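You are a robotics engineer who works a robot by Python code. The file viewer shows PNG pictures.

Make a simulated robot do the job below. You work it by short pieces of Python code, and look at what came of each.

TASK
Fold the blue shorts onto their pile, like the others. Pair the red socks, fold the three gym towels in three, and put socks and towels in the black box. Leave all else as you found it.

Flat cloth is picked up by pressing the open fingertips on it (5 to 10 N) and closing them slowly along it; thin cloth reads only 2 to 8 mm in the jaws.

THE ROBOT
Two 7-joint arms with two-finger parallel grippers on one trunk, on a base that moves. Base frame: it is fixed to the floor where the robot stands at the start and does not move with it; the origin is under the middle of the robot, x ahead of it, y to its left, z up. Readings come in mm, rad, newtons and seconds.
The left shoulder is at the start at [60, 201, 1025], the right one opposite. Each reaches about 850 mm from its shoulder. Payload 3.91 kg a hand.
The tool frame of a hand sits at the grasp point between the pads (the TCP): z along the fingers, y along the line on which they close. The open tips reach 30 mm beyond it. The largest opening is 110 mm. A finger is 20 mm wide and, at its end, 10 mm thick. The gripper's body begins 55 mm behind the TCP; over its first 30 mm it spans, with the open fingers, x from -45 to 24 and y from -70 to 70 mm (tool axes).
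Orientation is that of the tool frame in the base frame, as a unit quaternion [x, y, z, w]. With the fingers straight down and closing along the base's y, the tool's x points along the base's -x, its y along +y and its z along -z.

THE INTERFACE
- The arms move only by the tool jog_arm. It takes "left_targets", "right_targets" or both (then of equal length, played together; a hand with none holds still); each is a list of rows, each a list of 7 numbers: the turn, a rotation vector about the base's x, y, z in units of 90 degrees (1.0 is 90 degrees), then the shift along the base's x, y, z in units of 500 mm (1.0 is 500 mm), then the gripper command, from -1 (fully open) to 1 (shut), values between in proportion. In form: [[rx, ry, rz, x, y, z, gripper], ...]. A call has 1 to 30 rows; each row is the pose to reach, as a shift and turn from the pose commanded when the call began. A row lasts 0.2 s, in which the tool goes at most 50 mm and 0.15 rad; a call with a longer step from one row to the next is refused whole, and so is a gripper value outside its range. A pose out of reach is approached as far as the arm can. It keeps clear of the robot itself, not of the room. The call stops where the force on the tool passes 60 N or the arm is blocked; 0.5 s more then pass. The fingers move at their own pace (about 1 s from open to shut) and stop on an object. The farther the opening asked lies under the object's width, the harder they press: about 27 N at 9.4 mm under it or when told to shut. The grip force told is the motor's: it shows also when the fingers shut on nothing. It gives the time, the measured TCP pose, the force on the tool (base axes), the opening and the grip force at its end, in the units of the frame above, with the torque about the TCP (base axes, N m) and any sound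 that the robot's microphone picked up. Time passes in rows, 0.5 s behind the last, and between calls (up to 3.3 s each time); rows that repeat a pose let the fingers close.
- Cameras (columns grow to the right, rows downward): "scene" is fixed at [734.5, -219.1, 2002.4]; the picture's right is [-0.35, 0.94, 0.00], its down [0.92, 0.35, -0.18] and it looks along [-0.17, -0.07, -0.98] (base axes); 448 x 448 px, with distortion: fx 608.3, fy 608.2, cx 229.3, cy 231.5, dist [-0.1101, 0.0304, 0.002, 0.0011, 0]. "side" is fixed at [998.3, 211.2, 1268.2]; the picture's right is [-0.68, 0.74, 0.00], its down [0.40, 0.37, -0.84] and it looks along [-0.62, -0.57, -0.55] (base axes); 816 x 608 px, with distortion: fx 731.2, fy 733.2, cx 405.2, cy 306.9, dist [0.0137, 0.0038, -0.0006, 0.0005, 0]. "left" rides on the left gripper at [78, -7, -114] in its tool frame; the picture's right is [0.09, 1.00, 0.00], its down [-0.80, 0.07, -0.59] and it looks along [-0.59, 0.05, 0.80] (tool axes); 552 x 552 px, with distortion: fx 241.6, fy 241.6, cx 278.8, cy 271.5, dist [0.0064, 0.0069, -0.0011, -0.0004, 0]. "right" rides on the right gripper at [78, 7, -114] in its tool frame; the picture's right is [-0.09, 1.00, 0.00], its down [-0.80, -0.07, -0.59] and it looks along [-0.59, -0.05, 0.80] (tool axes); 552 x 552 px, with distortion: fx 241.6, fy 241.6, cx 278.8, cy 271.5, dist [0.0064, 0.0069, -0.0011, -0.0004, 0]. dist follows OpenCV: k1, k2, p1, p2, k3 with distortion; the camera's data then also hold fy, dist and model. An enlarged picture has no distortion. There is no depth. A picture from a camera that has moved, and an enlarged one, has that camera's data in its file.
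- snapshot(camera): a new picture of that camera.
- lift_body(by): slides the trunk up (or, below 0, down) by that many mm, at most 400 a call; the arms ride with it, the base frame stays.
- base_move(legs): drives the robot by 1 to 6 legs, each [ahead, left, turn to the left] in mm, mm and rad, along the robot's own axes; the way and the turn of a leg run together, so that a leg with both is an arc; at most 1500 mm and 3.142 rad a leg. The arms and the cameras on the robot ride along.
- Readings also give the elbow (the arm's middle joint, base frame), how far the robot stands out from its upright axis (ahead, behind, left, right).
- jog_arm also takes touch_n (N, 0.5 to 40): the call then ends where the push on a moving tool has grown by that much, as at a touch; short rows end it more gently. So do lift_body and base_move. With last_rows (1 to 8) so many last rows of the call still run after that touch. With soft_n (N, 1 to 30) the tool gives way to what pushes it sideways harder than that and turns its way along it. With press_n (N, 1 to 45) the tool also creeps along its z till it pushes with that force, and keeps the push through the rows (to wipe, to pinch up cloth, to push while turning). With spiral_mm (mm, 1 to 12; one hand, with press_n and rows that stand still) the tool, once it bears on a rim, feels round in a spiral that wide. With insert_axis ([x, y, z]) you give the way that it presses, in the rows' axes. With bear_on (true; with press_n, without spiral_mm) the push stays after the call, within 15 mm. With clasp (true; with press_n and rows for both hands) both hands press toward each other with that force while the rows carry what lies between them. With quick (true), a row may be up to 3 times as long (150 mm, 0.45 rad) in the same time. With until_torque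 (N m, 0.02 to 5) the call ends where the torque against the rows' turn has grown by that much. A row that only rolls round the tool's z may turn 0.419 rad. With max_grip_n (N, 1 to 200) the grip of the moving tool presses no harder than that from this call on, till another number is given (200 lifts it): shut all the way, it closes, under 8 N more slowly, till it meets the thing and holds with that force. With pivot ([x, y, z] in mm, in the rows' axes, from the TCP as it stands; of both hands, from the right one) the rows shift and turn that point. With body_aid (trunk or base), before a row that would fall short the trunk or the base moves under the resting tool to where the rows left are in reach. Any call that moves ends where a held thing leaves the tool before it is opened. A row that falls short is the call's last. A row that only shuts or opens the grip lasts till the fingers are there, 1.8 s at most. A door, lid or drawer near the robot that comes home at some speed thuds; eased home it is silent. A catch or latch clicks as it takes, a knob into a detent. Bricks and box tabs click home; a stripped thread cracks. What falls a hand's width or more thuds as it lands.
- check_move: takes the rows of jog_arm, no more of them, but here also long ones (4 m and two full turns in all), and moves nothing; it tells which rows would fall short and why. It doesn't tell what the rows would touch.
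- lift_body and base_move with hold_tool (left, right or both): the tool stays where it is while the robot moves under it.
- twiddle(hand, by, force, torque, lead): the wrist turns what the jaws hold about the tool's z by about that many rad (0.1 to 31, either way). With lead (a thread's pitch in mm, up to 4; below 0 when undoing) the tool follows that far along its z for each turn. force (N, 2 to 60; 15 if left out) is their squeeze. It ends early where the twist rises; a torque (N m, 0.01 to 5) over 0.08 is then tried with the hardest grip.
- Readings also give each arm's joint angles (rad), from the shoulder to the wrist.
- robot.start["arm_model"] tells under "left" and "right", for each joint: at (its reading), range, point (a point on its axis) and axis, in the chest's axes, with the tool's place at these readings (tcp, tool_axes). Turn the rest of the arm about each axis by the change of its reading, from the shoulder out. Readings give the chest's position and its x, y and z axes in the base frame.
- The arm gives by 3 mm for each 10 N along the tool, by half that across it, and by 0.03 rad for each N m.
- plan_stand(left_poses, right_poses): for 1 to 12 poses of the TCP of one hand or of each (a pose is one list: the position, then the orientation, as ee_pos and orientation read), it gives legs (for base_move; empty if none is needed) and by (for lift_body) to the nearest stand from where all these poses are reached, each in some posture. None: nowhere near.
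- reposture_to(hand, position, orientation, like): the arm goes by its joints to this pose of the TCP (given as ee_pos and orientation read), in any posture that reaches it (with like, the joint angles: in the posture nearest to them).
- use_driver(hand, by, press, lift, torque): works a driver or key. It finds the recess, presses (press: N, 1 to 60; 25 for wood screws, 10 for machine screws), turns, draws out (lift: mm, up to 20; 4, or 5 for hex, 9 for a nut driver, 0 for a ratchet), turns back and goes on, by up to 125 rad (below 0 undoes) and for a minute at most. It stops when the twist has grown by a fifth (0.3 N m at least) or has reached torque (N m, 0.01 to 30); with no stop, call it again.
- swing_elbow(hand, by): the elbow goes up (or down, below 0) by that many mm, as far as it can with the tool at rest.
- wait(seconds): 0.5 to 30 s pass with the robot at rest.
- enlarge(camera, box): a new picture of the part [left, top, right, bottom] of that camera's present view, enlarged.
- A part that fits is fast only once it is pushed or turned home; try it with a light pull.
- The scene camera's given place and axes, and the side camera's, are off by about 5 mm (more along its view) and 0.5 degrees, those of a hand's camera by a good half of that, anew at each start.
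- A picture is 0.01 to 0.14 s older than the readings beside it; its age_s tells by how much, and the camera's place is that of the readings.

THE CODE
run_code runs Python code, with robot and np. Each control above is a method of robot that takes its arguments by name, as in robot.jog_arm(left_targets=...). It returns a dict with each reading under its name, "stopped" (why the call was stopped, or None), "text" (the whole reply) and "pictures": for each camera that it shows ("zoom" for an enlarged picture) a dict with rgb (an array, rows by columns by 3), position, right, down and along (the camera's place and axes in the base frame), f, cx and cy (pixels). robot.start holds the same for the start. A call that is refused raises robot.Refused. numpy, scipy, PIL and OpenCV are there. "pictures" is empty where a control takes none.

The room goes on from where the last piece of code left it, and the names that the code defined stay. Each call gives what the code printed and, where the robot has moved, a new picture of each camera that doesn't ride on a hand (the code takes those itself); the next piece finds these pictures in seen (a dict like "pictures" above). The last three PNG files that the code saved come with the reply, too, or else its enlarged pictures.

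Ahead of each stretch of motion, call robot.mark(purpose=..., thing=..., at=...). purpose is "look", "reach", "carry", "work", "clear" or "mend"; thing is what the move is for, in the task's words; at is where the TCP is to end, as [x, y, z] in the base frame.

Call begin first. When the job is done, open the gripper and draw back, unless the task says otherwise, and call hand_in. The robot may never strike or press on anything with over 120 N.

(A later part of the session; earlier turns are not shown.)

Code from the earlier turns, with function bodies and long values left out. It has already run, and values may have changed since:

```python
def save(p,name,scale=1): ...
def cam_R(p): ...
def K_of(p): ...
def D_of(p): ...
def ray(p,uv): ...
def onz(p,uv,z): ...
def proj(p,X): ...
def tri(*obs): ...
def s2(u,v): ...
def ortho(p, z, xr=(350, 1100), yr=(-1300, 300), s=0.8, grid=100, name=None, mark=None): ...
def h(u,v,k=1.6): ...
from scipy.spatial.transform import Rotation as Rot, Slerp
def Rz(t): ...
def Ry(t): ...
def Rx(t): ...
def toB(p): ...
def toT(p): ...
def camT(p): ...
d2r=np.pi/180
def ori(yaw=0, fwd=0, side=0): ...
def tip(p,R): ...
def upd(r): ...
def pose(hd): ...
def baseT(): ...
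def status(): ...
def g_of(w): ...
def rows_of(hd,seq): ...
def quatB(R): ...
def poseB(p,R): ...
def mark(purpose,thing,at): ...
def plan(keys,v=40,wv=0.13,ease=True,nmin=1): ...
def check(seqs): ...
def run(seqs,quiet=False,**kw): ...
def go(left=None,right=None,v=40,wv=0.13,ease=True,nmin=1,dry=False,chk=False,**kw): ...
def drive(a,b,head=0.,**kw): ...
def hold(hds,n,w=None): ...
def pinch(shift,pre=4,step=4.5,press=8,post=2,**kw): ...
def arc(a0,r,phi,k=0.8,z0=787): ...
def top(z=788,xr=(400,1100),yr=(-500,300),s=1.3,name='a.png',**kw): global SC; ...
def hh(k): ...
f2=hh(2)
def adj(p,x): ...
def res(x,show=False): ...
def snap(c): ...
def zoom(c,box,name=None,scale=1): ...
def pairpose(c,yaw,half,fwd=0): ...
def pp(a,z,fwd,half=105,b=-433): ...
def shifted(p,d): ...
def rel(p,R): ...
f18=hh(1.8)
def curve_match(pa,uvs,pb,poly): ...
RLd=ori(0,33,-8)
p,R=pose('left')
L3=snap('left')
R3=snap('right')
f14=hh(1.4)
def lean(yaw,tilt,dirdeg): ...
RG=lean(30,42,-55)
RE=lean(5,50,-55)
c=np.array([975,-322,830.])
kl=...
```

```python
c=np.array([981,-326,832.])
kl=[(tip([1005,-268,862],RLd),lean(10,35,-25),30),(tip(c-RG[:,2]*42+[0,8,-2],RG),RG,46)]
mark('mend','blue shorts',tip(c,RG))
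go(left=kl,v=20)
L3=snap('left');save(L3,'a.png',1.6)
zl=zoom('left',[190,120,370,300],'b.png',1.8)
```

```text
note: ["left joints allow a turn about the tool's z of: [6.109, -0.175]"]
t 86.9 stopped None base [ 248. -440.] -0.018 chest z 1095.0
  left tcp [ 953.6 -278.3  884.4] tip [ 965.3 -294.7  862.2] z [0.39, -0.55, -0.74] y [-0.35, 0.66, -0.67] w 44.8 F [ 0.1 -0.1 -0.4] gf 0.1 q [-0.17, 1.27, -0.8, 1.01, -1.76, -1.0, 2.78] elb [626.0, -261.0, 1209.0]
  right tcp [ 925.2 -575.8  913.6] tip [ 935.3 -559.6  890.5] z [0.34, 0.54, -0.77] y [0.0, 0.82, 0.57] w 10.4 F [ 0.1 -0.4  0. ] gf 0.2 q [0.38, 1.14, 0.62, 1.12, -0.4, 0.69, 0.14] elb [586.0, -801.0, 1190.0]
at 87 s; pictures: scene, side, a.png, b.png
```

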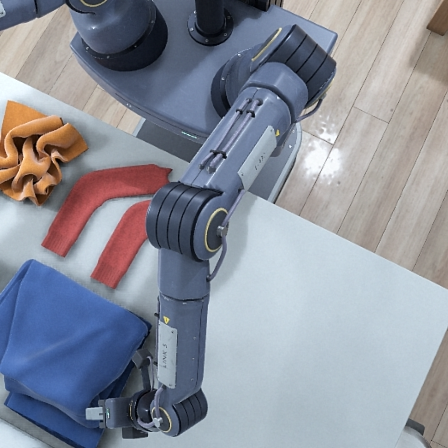

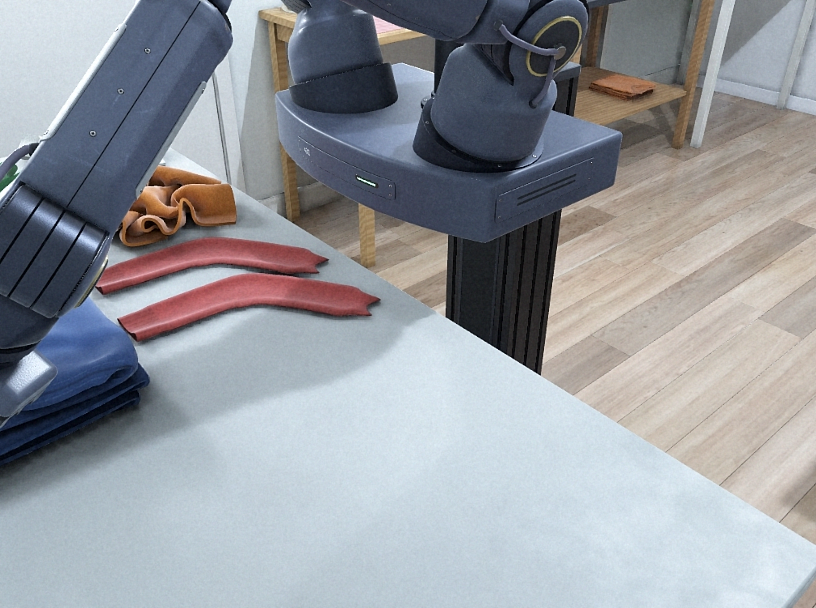

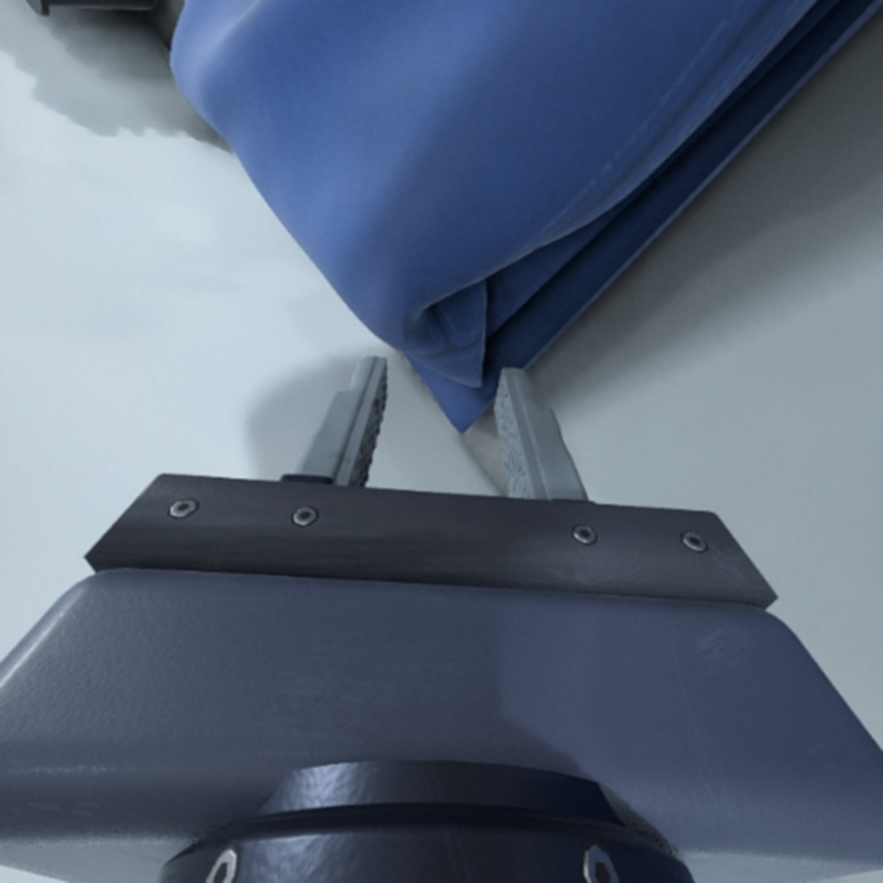

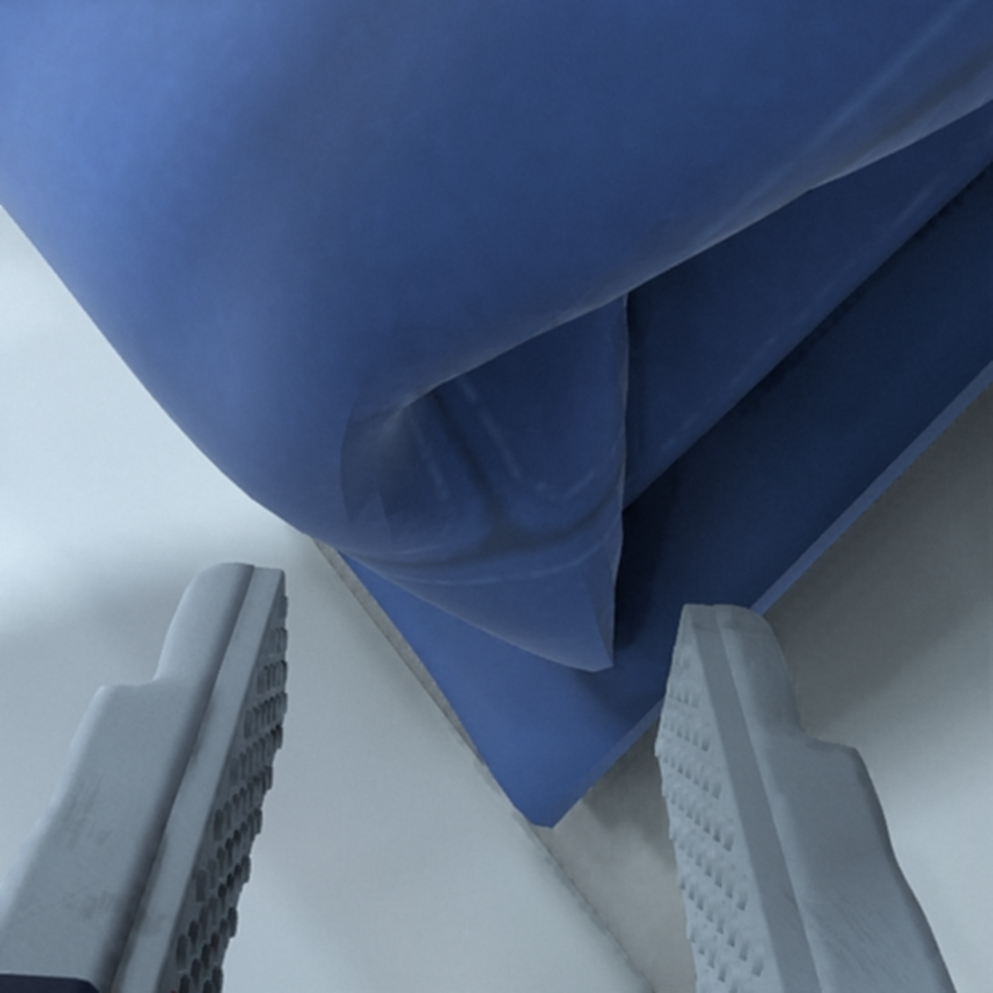

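```python
print('corner',onz(zl,f18(610,668),818),onz(zl,f18(610,668),826),'edge',onz(zl,f18(625,480),825),'T',onz(zl,f18(500,535),840))
pts=[c+RG[:,1]*y+RG[:,0]*x for y in(23,-23) for x in(-10,10)]
print(np.array(pts).round().tolist(),((proj(zl,pts)+0.5)*1.8).round().tolist())
```

```text
corner [ 996.5 -292.8  818. ] [ 988.5 -291.2  826. ] edge [ 964.4 -308.   825. ] T [ 975.  -312.6  840. ]
[[981.0, -306.0, 817.0], [964.0, -316.0, 816.0], [998.0, -336.0, 848.0], [981.0, -346.0, 847.0]] [[610.0, 548.0], [629.0, 419.0], [306.0, 525.0], [306.0, 392.0]]
at 87 s; pictures: none, as the robot has not moved
```

```python
c=np.array([984,-319,828.5])
go(left=[(tip(c-RG[:,2]*20+[0,5,-1],RG),RG,35),(tip(c,RG),RG,35)],v=8)
L3=snap('left');zl=zoom('left',[190,120,370,300],'a.png',1.5)
p,R=pose('left')
run({'left':[(p,R,w) for w in(28,21,14,0,0,0)]})
zl=zoom('left',[190,120,370,300],'b.png',1.5)
```

```text
note: ["left joints allow a turn about the tool's z of: [6.109, 0.0]"]
t 88.9 stopped None base [ 248. -440.] -0.018 chest z 1095.0
  left tcp [ 971.4 -301.9  850.9] tip [ 982.8 -318.3  828.5] z [0.38, -0.55, -0.75] y [-0.36, 0.66, -0.66] w 34.8 F [-2.2  2.3  3.5] gf 0.0 q [-0.14, 1.39, -0.79, 0.86, -1.76, -0.97, 2.86] elb [637.0, -268.0, 1170.0]
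  right tcp [ 925.1 -575.6  913.5] tip [ 935.2 -559.4  890.4] z [0.34, 0.54, -0.77] y [0.0, 0.82, 0.58] w 10.4 F [ 0.  -0.3  0. ] gf 0.0 q [0.38, 1.14, 0.62, 1.11, -0.4, 0.69, 0.14] elb [586.0, -801.0, 1189.0]
  note: ['left_mean force: [-0.16, 0.05, 0.15]', 'right_mean force: [0.0, -0.23, 0.04]', "left joints allow a turn about the tool's z of: [6.109, 0.0]"]
t 96.2 stopped None base [ 248. -440.] -0.018 chest z 1095.0
  left tcp [ 971.7 -302.6  850.1] tip [ 983.  -319.1  827.7] z [0.38, -0.55, -0.75] y [-0.36, 0.66, -0.66] w 5.5 F [-0.1 -0.1  0. ] gf 5.7 q [-0.14, 1.39, -0.79, 0.86, -1.76, -0.97, 2.86] elb [638.0, -268.0, 1169.0]
  right tcp [ 925.2 -575.9  913.6] tip [ 935.4 -559.7  890.5] z [0.34, 0.54, -0.77] y [0.0, 0.82, 0.57] w 10.4 F [ 0.  -0.2  0. ] gf 0.1 q [0.38, 1.14, 0.62, 1.12, -0.4, 0.69, 0.14] elb [586.0, -801.0, 1190.0]
at 96 s; pictures: scene, side, a.png, b.png
```

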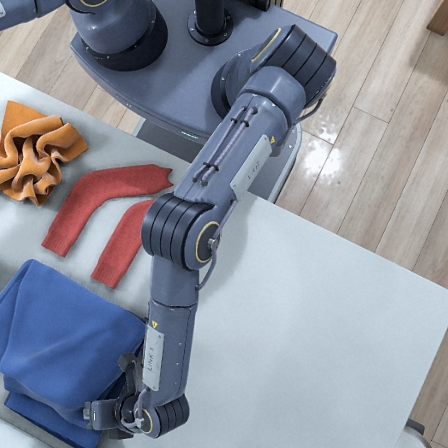

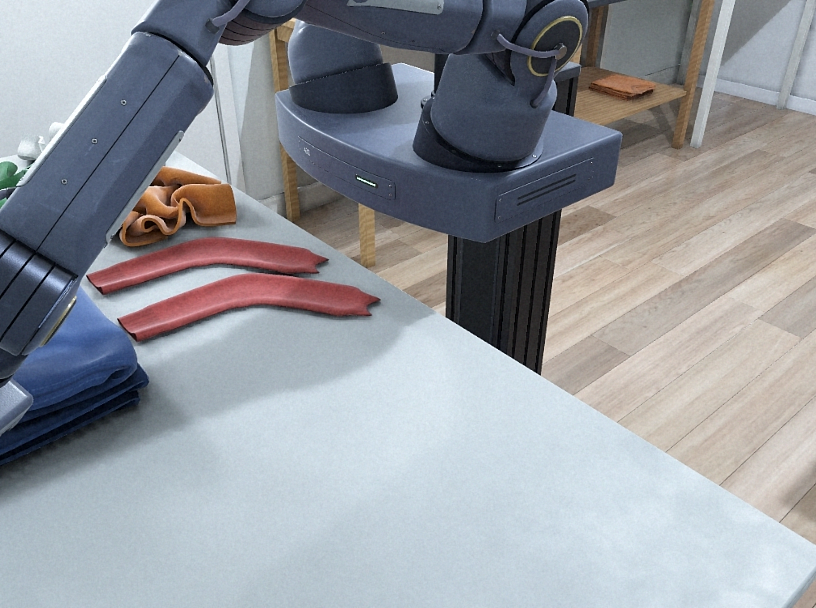

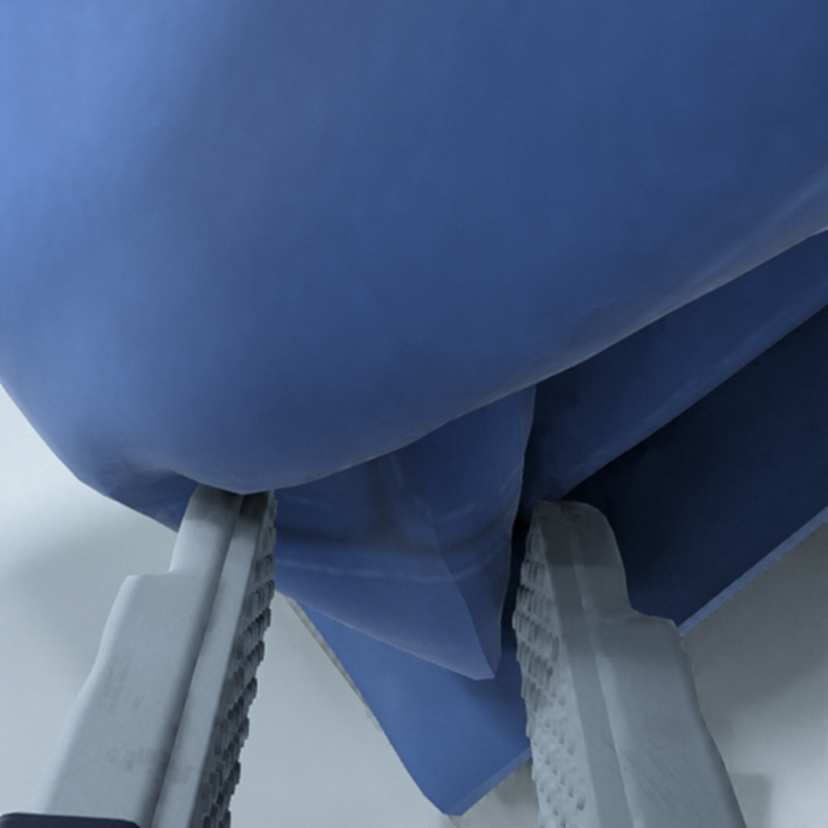

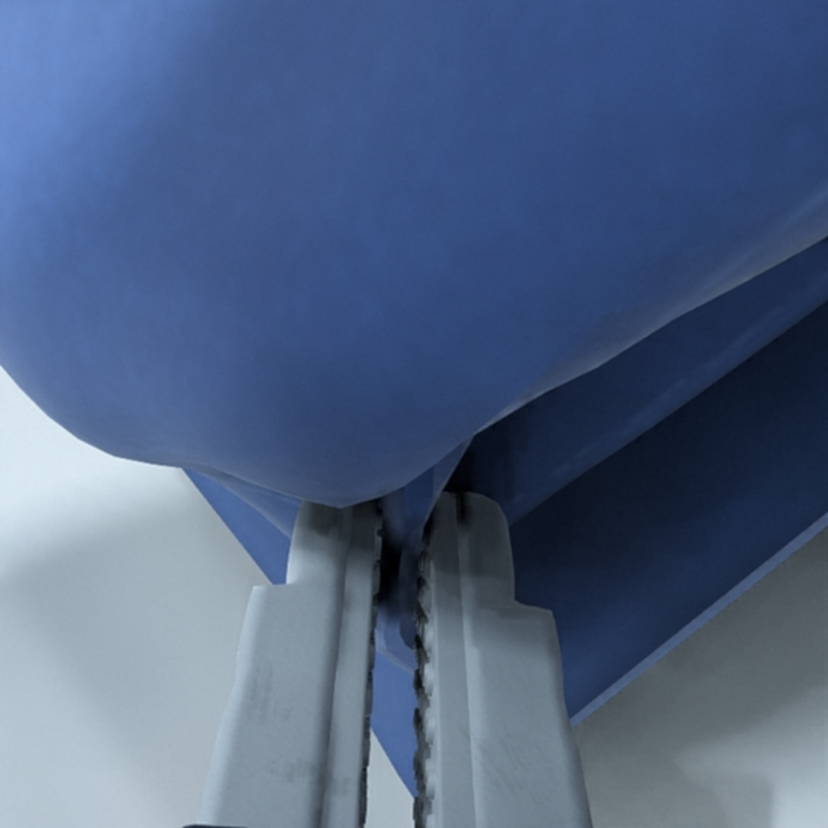

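```python
RRh=lean(0,52,60)
kr=[(tip(p,RRh),RRh,0) for p in[(958,-545,850),(972,-512,830),(985,-475,828)]]
RE=lean(3,50,-58)
q=go(right=kr+[(tip([1045,-470,832],RRh),RRh,0)],left=[(None,None,0)]*3+[(tip([1045,-303,830],RE),RE,0)],v=12,dry=True)
go(right=kr,v=12)
zr=zoom('right',[170,110,370,310],'a.png',1.5)
zc=zoom('scene',[0,260,188,448],'b.png',2)
```

```text
check 23 rows: left hand would fall short: row 23 (row 23: joint 4 at its end (1 is at the shoulder); short by 5.0 mm and 0.017 rad; the last pose is in reach with the trunk moved by -50.0 mm; with body_aid the robot looks for a place from which the rows are in reach)
right hand would fall short: row 22, 23 (row 22: joint 4 at its end (1 is at the shoulder); short by 4.0 mm and 0.0 rad; the last pose is in reach with the trunk moved by -50.0 mm; with body_aid the robot looks for a place from which the rows are in reach)
  note: ["right joints allow a turn about the tool's z of: [3.665, -2.967]"]
t 99.2 stopped None base [ 248. -440.] -0.018 chest z 1095.0
  left tcp [ 971.7 -302.5  850.1] tip [ 983.  -319.   827.7] z [0.38, -0.55, -0.75] y [-0.36, 0.66, -0.66] w 5.5 F [ 0.  -0.2  0. ] gf 5.7 q [-0.14, 1.39, -0.79, 0.86, -1.76, -0.97, 2.86] elb [637.0, -268.0, 1170.0]
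  right tcp [ 973.2 -495.8  846.3] tip [ 985.1 -475.3  827.9] z [0.4, 0.68, -0.61] y [-0.17, 0.71, 0.68] w 0.0 F [ 0.1 -1.1  0.1] gf 21.1 q [0.32, 1.5, 0.79, 0.81, -0.36, 0.62, -0.18] elb [621.0, -756.0, 1082.0]
at 99 s; pictures: scene, side, a.png, b.png
```

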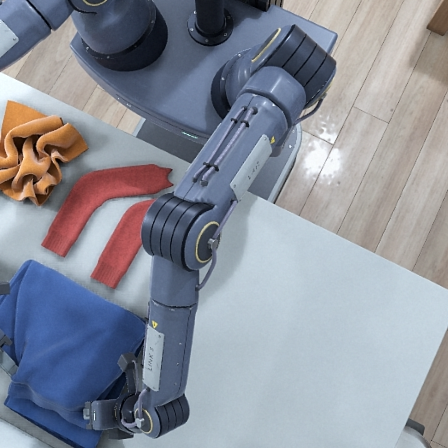

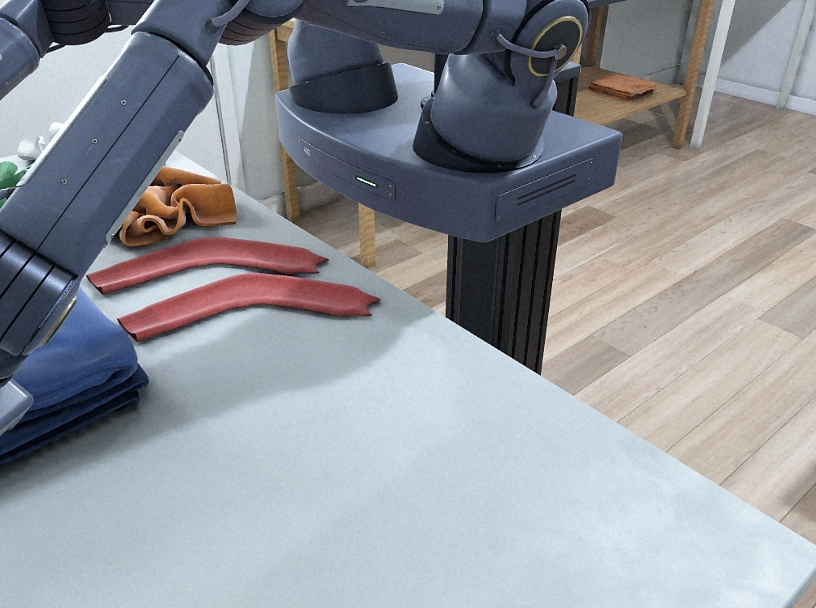

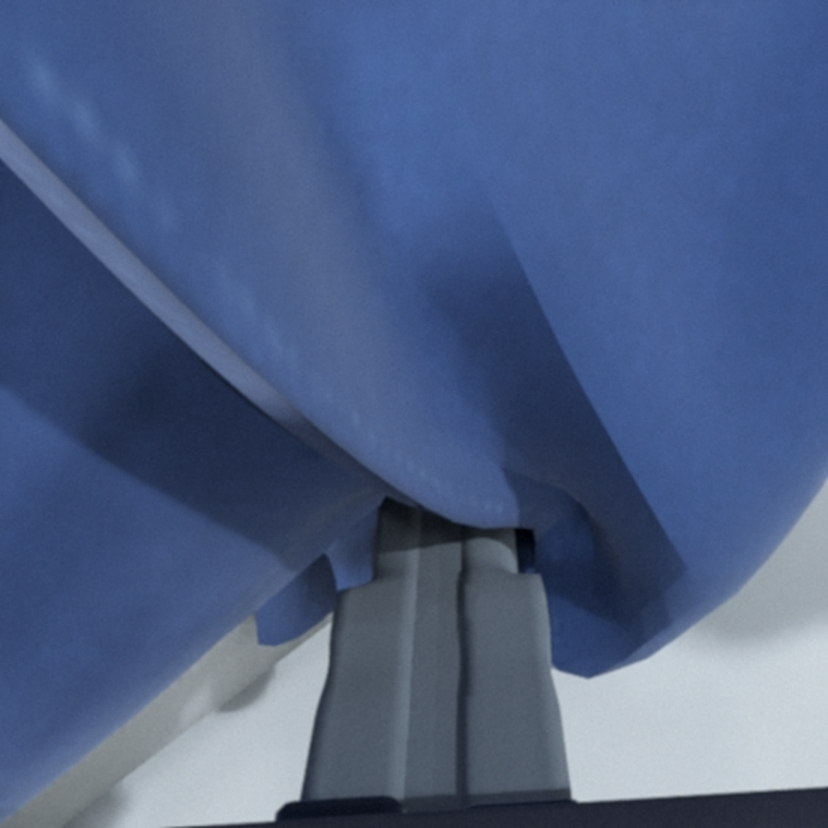

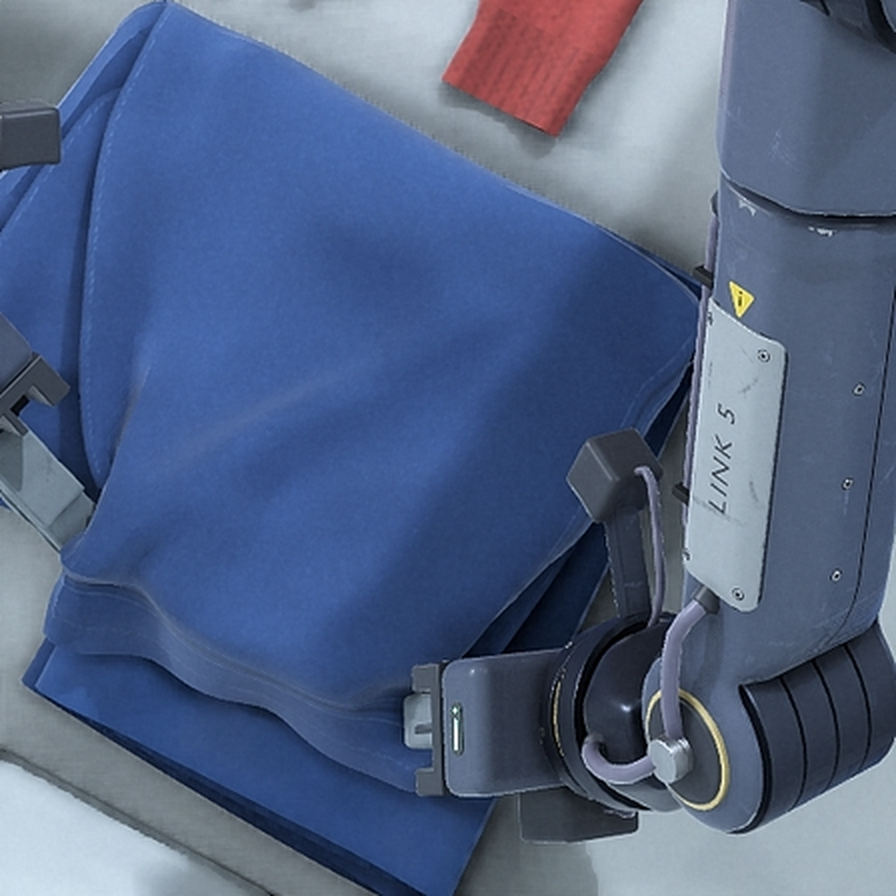

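```python
RE=lean(3,50,-50);RR2=lean(0,54,52)
kl=[(tip([1010,-312,836],RG),lean(18,46,-53),0),(tip([1040,-303,830],RE),RE,0)]
kr=[(tip([1010,-478,829],RRh),lean(0,53,56),0),(tip([1040,-482,830],RR2),RR2,0)]
q=go(left=kl,right=kr,v=8,dry=True)
go(left=kl,right=kr,v=8)
zr=zoom('right',[120,60,420,360],'a.png',1.5)
zc=zoom('scene',[0,260,188,448],'b.png',2)
zl=zoom('left',[120,60,420,360],'c.png',1.5)
```

```text
check 9 rows: every row is in reach
  note: ["left joints allow a turn about the tool's z of: [5.411, -0.524]", "right joints allow a turn about the tool's z of: [3.491, -2.793]"]
t 102.2 stopped None base [ 248. -440.] -0.018 chest z 1095.0
  left tcp [1025.5 -285.2  850.4] tip [1040.3 -302.8  831.2] z [0.49, -0.59, -0.64] y [0.13, 0.78, -0.61] w 5.5 F [-0.9 -0.7 -0.2] gf 5.3 q [0.01, 1.5, -0.74, 0.54, -1.71, -0.95, 2.41] elb [646.0, -232.0, 1116.0]
  right tcp [1025.6 -500.7  847.3] tip [1040.6 -481.6  829.6] z [0.5, 0.64, -0.59] y [-0.2, 0.75, 0.64] w 0.0 F [-0.1 -0.3 -0.1] gf 21.7 q [0.22, 1.61, 0.82, 0.5, -0.36, 0.66, -0.29] elb [633.0, -712.0, 1059.0]
at 102 s; pictures: scene, side, a.png, b.png, c.png
```

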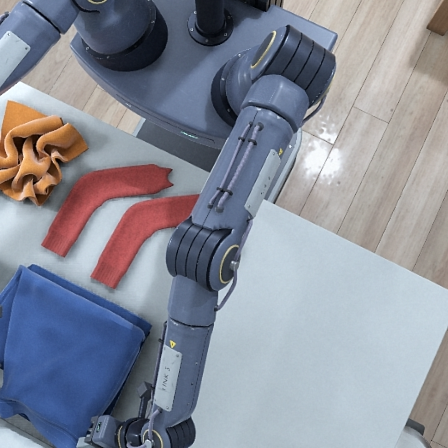

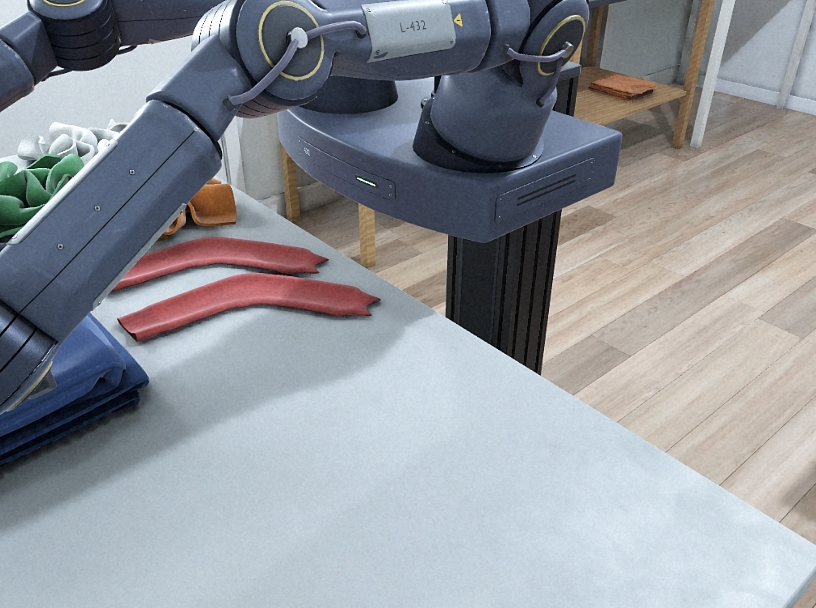

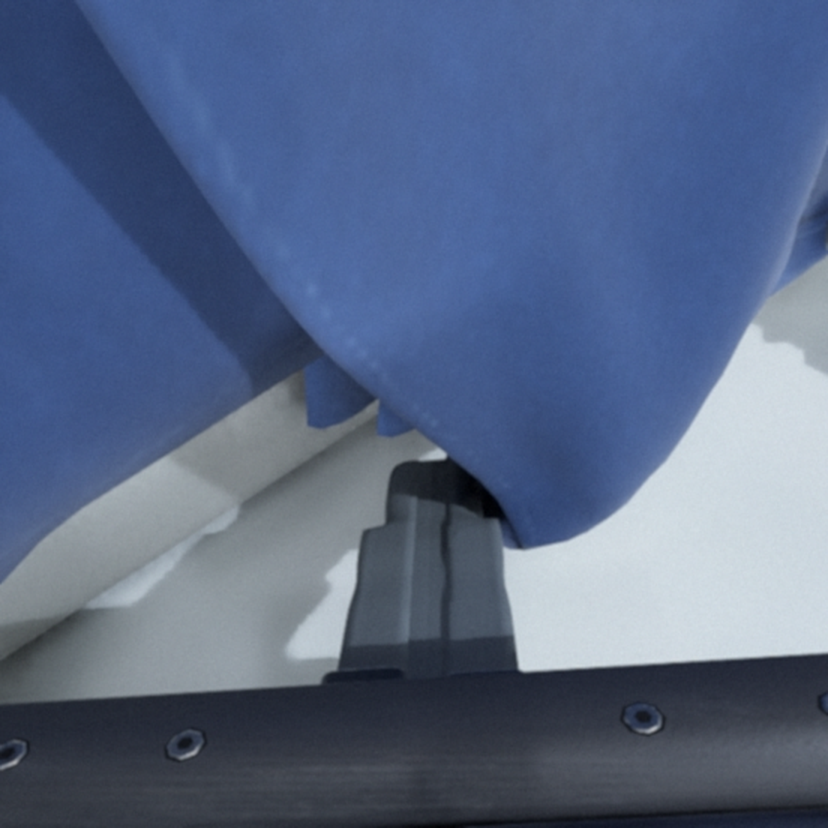

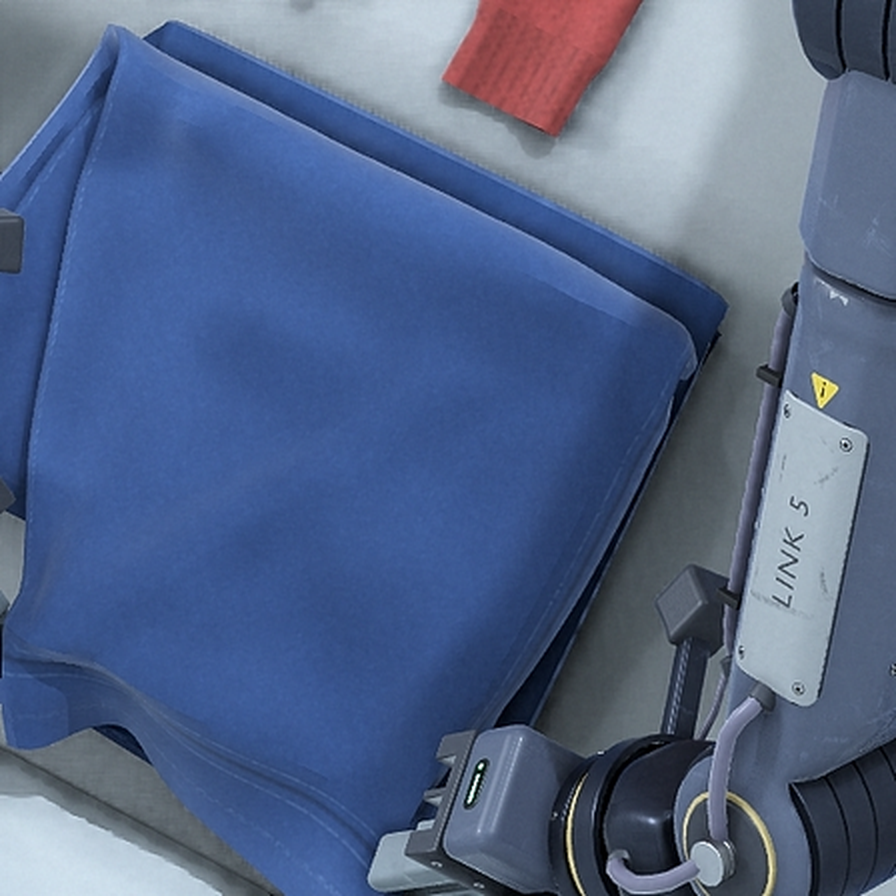

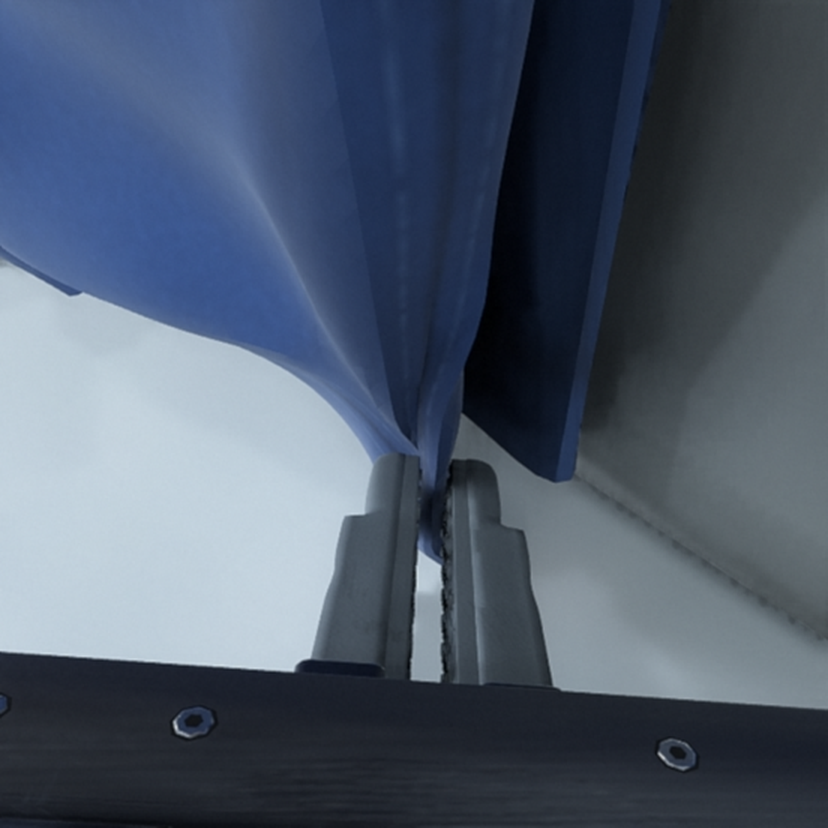

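```python
kl=[(tip([1030,-302,825],RE),RE,0)]
kr=[(tip([1033,-500,830],RR2),RR2,0)]
go(left=kl,right=kr,v=6)
pl,Rl=pose('left');pr,Rr=pose('right');zl_=Rl[:,2];zr_=Rr[:,2]
mark('clear','blue shorts',[900,-230,930])
hz=np.array([-0.3,0.95,0])
run({'left':[(pl,Rl,13),(pl+[0,0,1],Rl,20),(pl+[0,0,1],Rl,20),(pl+hz*10+[0,0,2],Rl,20),(pl+hz*24+[0,0,4],Rl,20),(pl+hz*40+[0,0,8],Rl,20)],
     'right':[(pr+np.array([-4,-6,2.5])*i,Rr,0) for i in(1,2,3,4,5,6)]},quiet=True)
RLb=ori(0,25,-20);RRb=ori(0,25,20)
go(left=[(tip([930,-235,900],RLb),RLb,40)],right=[(tip([930,-580,905],RRb),RRb,40)],v=30)
zc=zoom('scene',[0,260,188,448],'a.png',2)
L3=snap('left');R3=snap('right');save(L3,'b.png',1.4);save(R3,'c.png',1.4)
```

```text
note: ["left joints allow a turn about the tool's z of: [5.411, -0.524]", "right joints allow a turn about the tool's z of: [3.665, -2.793]"]
t 104.3 stopped None base [ 248. -440.] -0.018 chest z 1095.0
  left tcp [1015.2 -284.6  843.7] tip [1030.1 -302.2  824.5] z [0.49, -0.59, -0.64] y [0.13, 0.78, -0.61] w 5.5 F [ 0.6 -0.3  0.5] gf 5.9 q [-0.0, 1.48, -0.72, 0.63, -1.68, -0.93, 2.34] elb [645.0, -234.0, 1126.0]
  right tcp [1017.3 -519.6  848.6] tip [1032.3 -500.5  830.9] z [0.5, 0.64, -0.59] y [-0.2, 0.75, 0.64] w 0.0 F [ 0.4 -0.2  0. ] gf 21.0 q [0.28, 1.56, 0.82, 0.6, -0.36, 0.63, -0.3] elb [627.0, -735.0, 1065.0]
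  note: ["left joints allow a turn about the tool's z of: [5.236, -0.698]", "right joints allow a turn about the tool's z of: [3.84, -2.967]"]
  note: ["left joints allow a turn about the tool's z of: [5.76, -0.698]", "right joints allow a turn about the tool's z of: [3.665, -3.665]"]
t 107.8 stopped None base [ 248. -440.] -0.018 chest z 1093.6
  left tcp [ 916.9 -226.   926. ] tip [ 929.6 -235.3  900.4] z [0.42, -0.31, -0.85] y [-0.0, 0.94, -0.34] w 40.7 F [-0.5 -0.3 -0.5] gf 0.0 q [-0.34, 1.11, -0.96, 1.27, -1.89, -0.87, 2.32] elb [595.0, -287.0, 1269.0]
  right tcp [ 917.  -589.1  930.9] tip [ 929.7 -579.9  905.3] z [0.42, 0.31, -0.85] y [0.0, 0.94, 0.34] w 40.0 F [ 0.  -0.2 -0.2] gf 0.0 q [0.19, 0.97, 0.35, 1.26, -0.52, 0.55, 0.33] elb [575.0, -762.0, 1255.0]
at 108 s; pictures: scene, side, a.png, b.png, c.png
```

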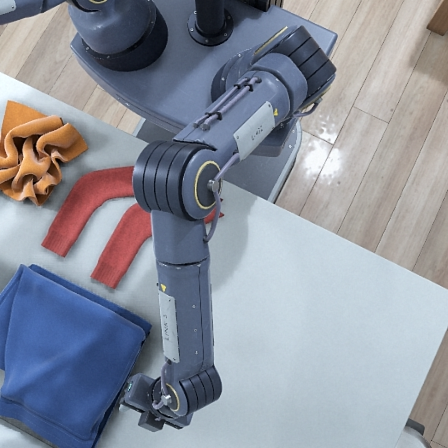

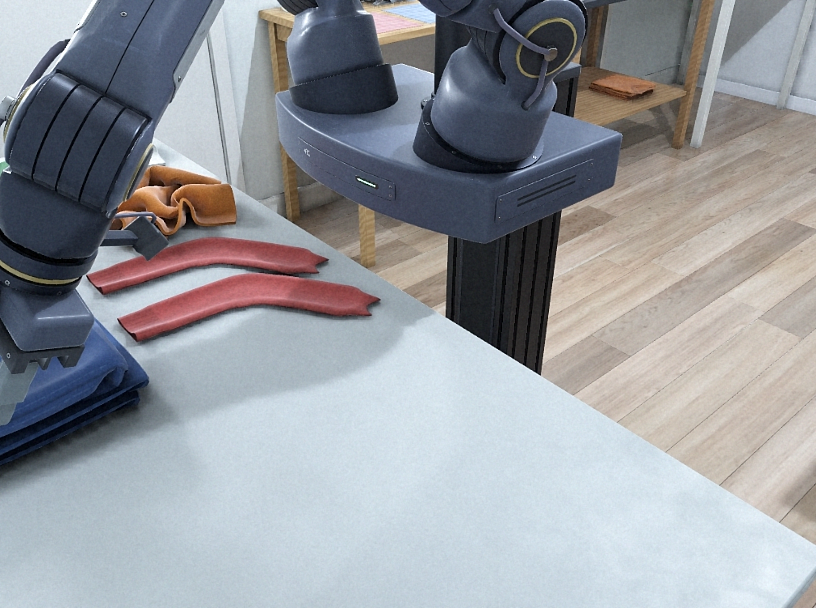

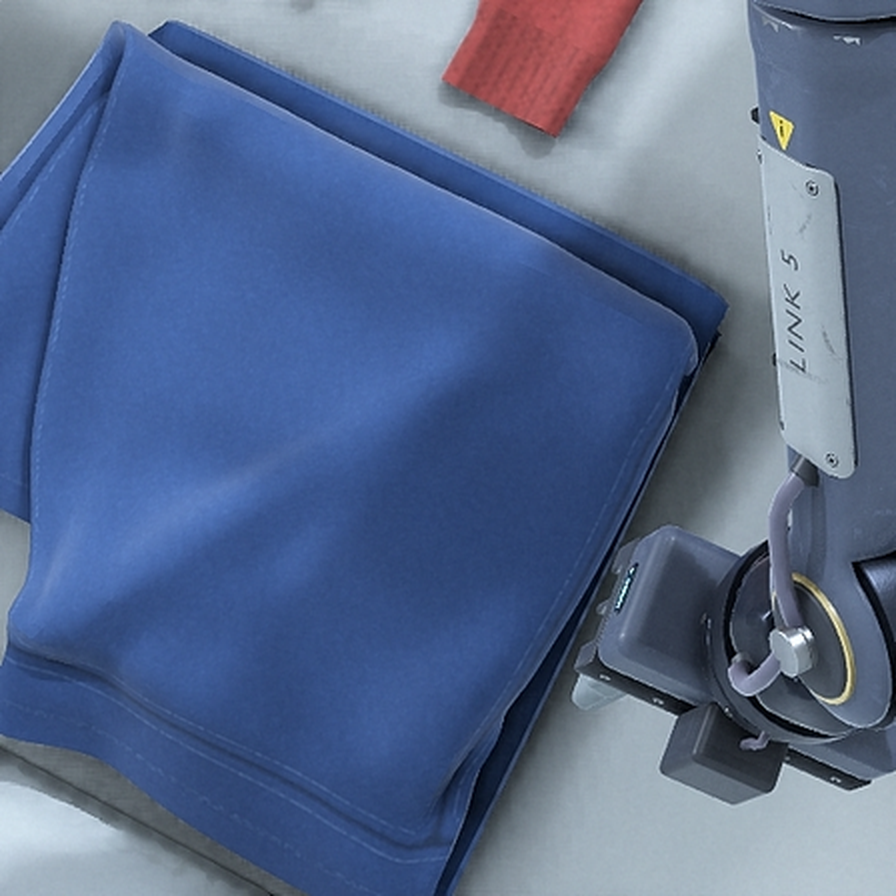

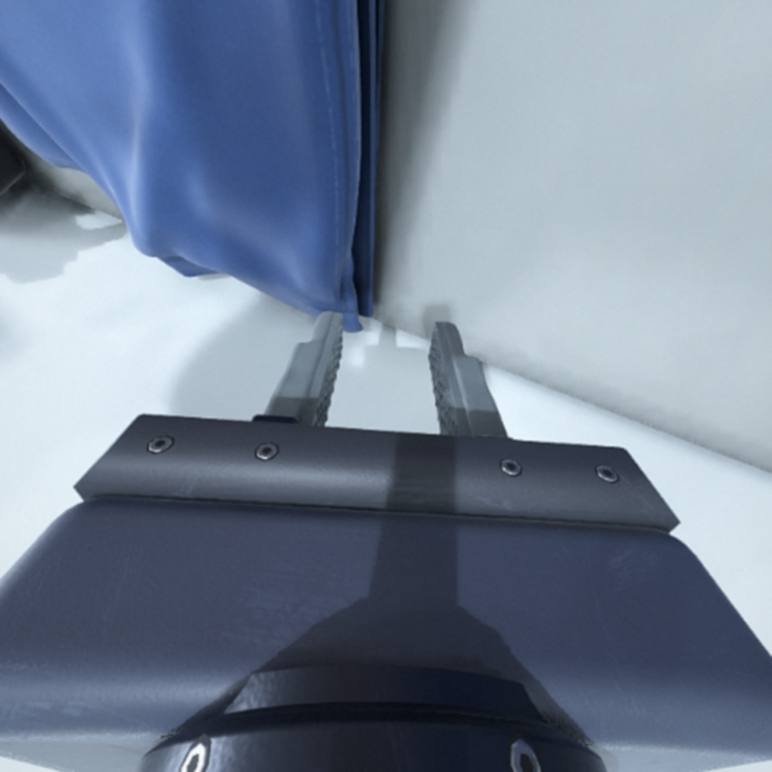

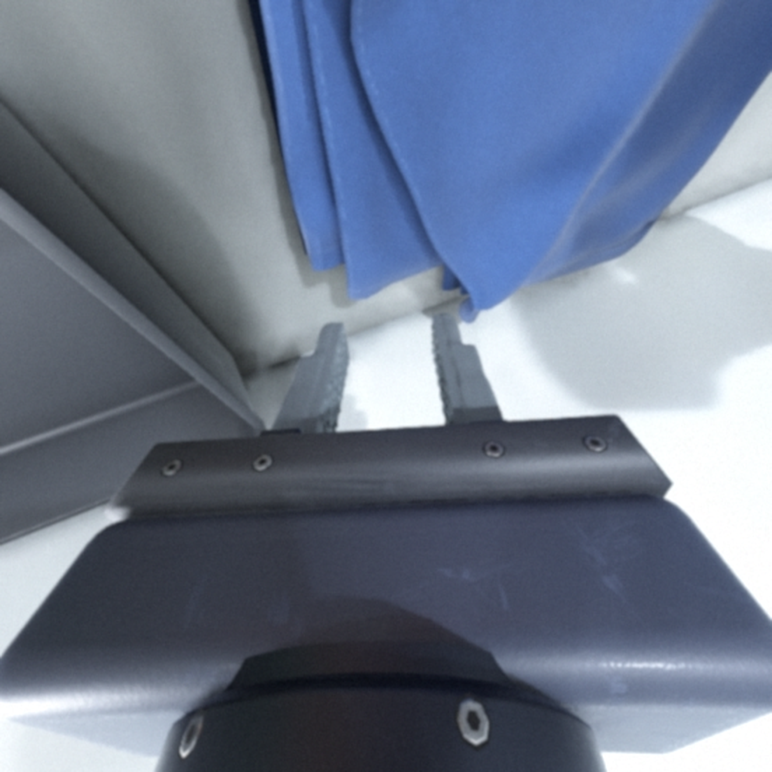

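```python
zr=zoom('right',[230,130,400,300],'b.png',1.8)
zl=zoom('left',[50,100,290,300],'c.png',1.8)
ortho(zc,825,xr=(750,1100),yr=(-620,-240),s=2.5,grid=50,name='a.png')
print('right crest',tri((zc,f2(8,628)),(R3,f14(480,311))),tri((L3,f14(141,250)),(R3,f14(480,311))))
print('right edge',curve_match(R3,[f14(*p) for p in[(353,50),(375,120),(410,190),(440,258),(465,290)]],zc,[f2(*p) for p in[(90,150),(60,290),(38,400),(30,480),(30,560),(8,620)]]))
```

```text
right crest (array([1021.6, -485.9,  848.7]), [0.6, 0.6]) (array([1020.9, -485.5,  847.7]), [0.9, 0.9])
right edge [([852.0, -557.0, 826.0], 0.1), ([879.0, -550.0, 822.0], 0.2), ([912.0, -536.0, 830.0], 0.1), ([970.0, -515.0, 829.0], 0.0), ([1005.0, -495.0, 836.0], 0.0)]
at 108 s; pictures: b.png, c.png, a.png
```

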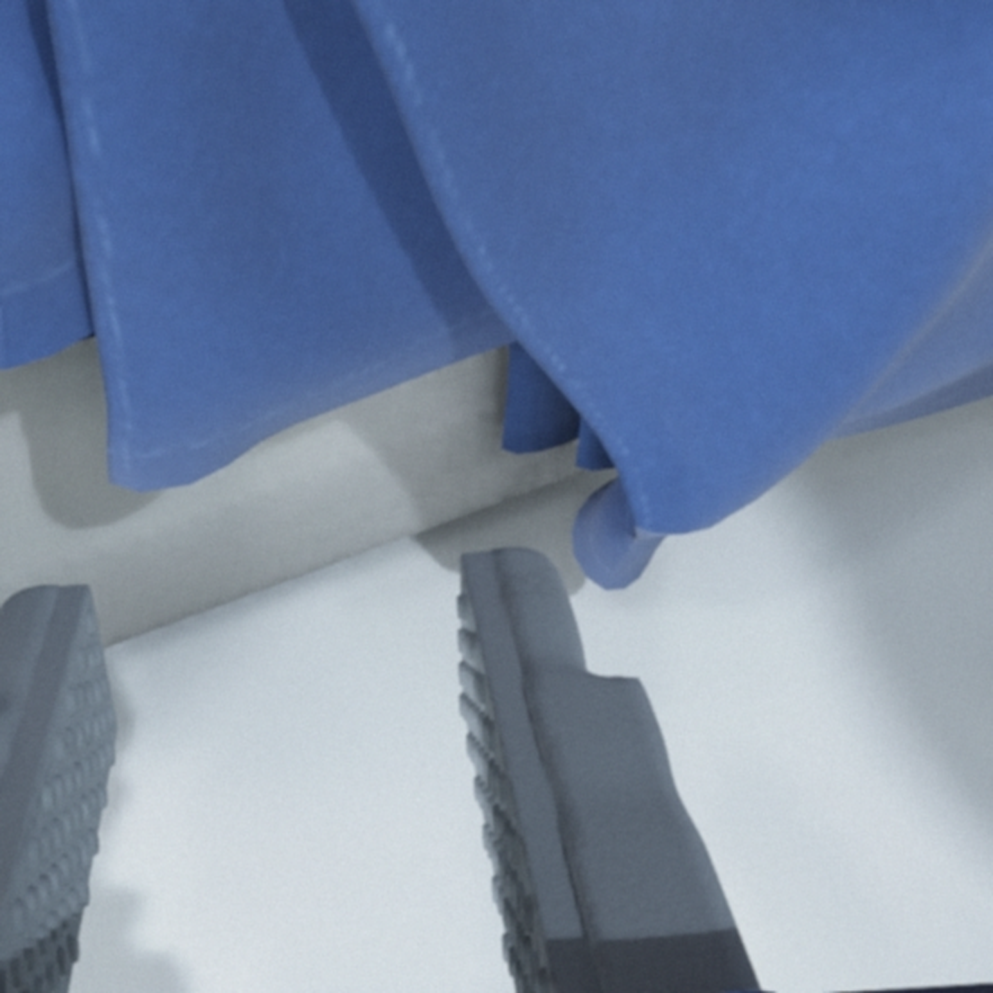

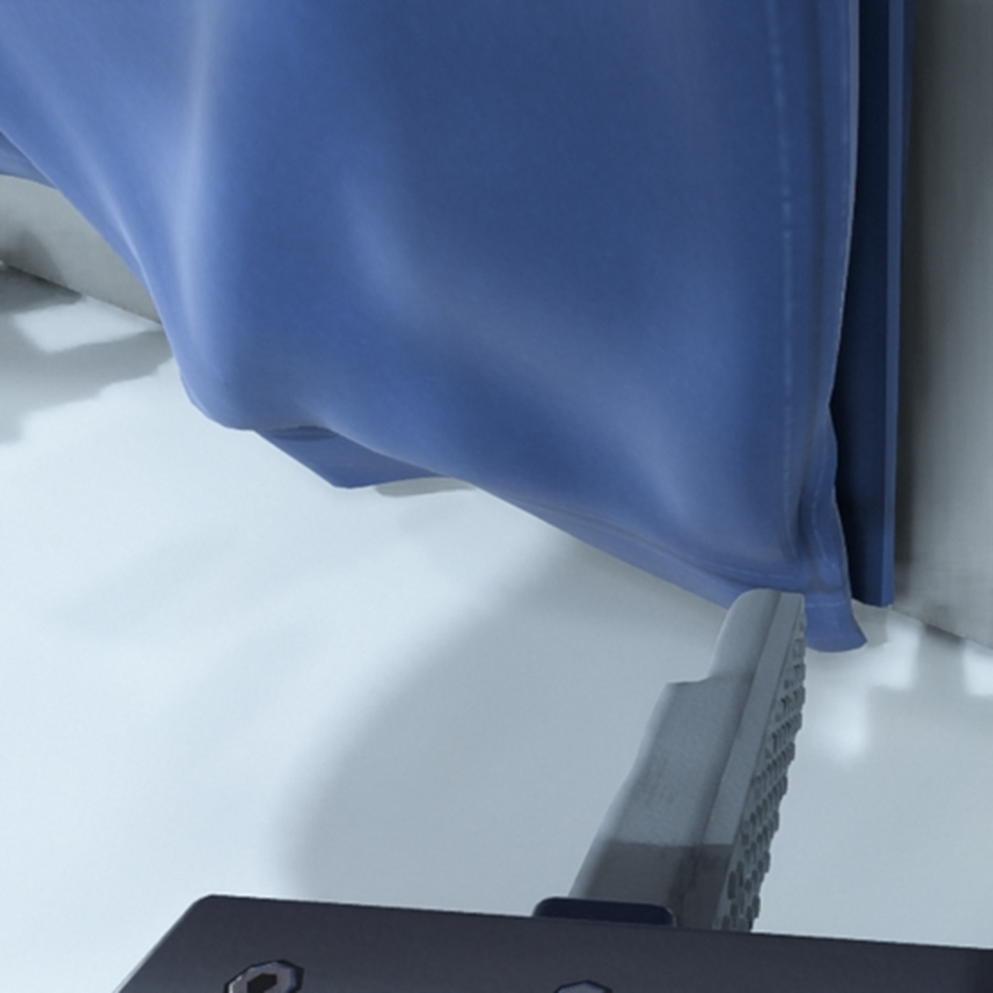

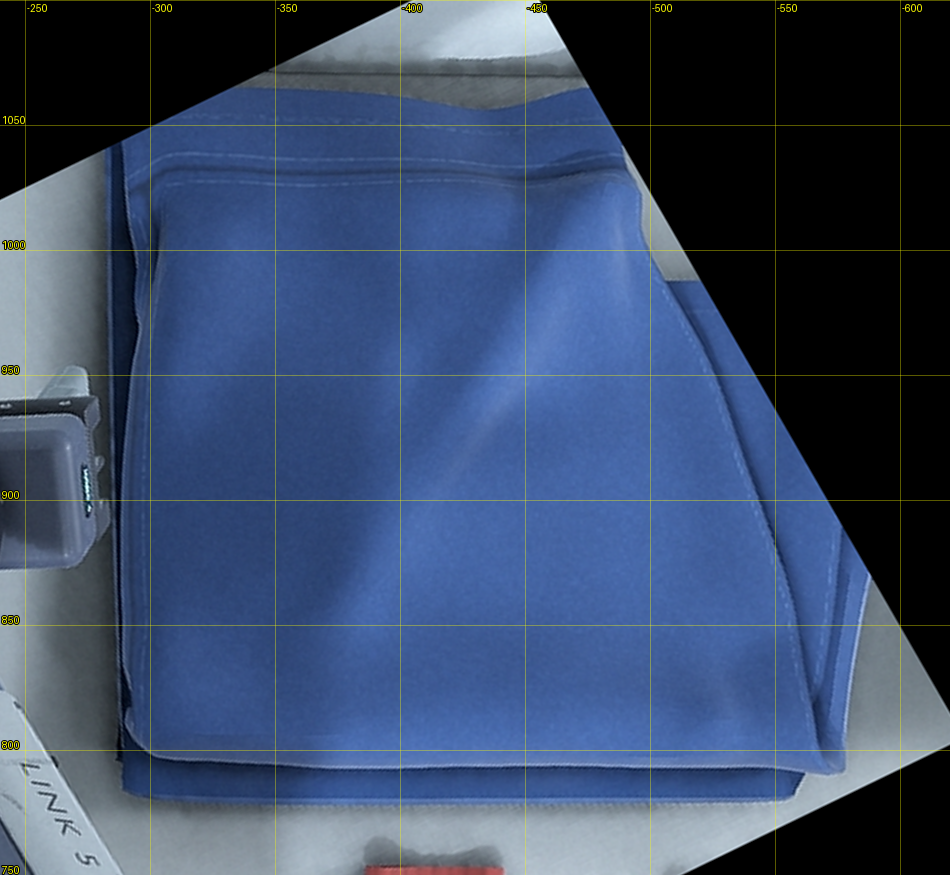

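```python
RP=ori(0,32);RLs=ori(-58)
mark('work','blue shorts',tip([1012,-414,820],RP))
kl=[(tip([800,-250,915],RLb),ori(-15,18,-10),60),(tip([660,-300,905],RLb),ori(-35,8),75)]
kr=[(tip([985,-470,885],RP),ori(0,30,6),90),(tip([1010,-414,852],RP),RP,110)]
q=go(left=kl,right=kr,v=35,dry=True)
go(left=kl,right=kr,v=35)
go(right=[(tip([1012,-414,817],RP),RP,110)],v=6,touch_n=9)
zr=zoom('right',[60,60,500,360],'b.png',1.5)
```

```text
check 10 rows: every row is in reach
  note: ["left joints allow a turn about the tool's z of: [5.411, -1.396]", "right joints allow a turn about the tool's z of: [2.443, -3.665]"]
t 110.9 stopped None base [ 248. -440.] -0.018 chest z 1094.9
  left tcp [ 647.7 -291.3  929.8] tip [ 651.8 -291.2  900.1] z [0.14, 0.0, -0.99] y [0.57, 0.82, 0.08] w 74.7 F [-0.2 -0.1 -0.4] gf 0.0 q [-1.06, 0.91, -1.15, 2.13, -2.28, -0.6, 1.93] elb [437.0, -390.0, 1369.0]
  right tcp [ 994.2 -413.2  877.2] tip [1010.  -413.1  851.7] z [0.53, 0.0, -0.85] y [-0.0, 1.0, 0.0] w 108.0 F [-0.4 -0.2  0.1] gf 0.0 q [-0.35, 1.5, -0.02, 0.56, -0.69, 0.75, 0.67] elb [622.0, -547.0, 1158.0]
STOPPED stopped in row 7 (right hand): the force on the tool changed by as much as was asked; the commanded pose now lies on the row's line, as far along as the tool got
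  note: ["right joints allow a turn about the tool's z of: [2.443, -3.665]", "stopped in row 7 (right hand): the force on the tool changed by as much as was asked; the commanded pose now lies on the row's line, as far along as the tool got"]
t 113.3 stopped stopped in row 7 (right hand): the force on the tool changed by as much as was asked; the commanded pose now lies on the row's line, as far along as the tool got base [ 248. -440.] -0.018 chest z 1094.8
  left tcp [ 647.6 -291.4  929.8] tip [ 651.7 -291.3  900.1] z [0.14, 0.0, -0.99] y [0.57, 0.82, 0.08] w 74.7 F [-0.2 -0.1 -0.3] gf 0.0 q [-1.06, 0.92, -1.15, 2.13, -2.28, -0.6, 1.93] elb [437.0, -390.0, 1369.0]
  right tcp [ 996.3 -414.   847.5] tip [1012.4 -413.8  822.1] z [0.53, 0.0, -0.85] y [-0.0, 1.0, 0.0] w 108.0 F [-1.8 -0.9  2.9] gf 0.0 q [-0.34, 1.56, -0.03, 0.52, -0.69, 0.71, 0.68] elb [624.0, -544.0, 1135.0]
at 114 s; pictures: scene, side, b.png
```

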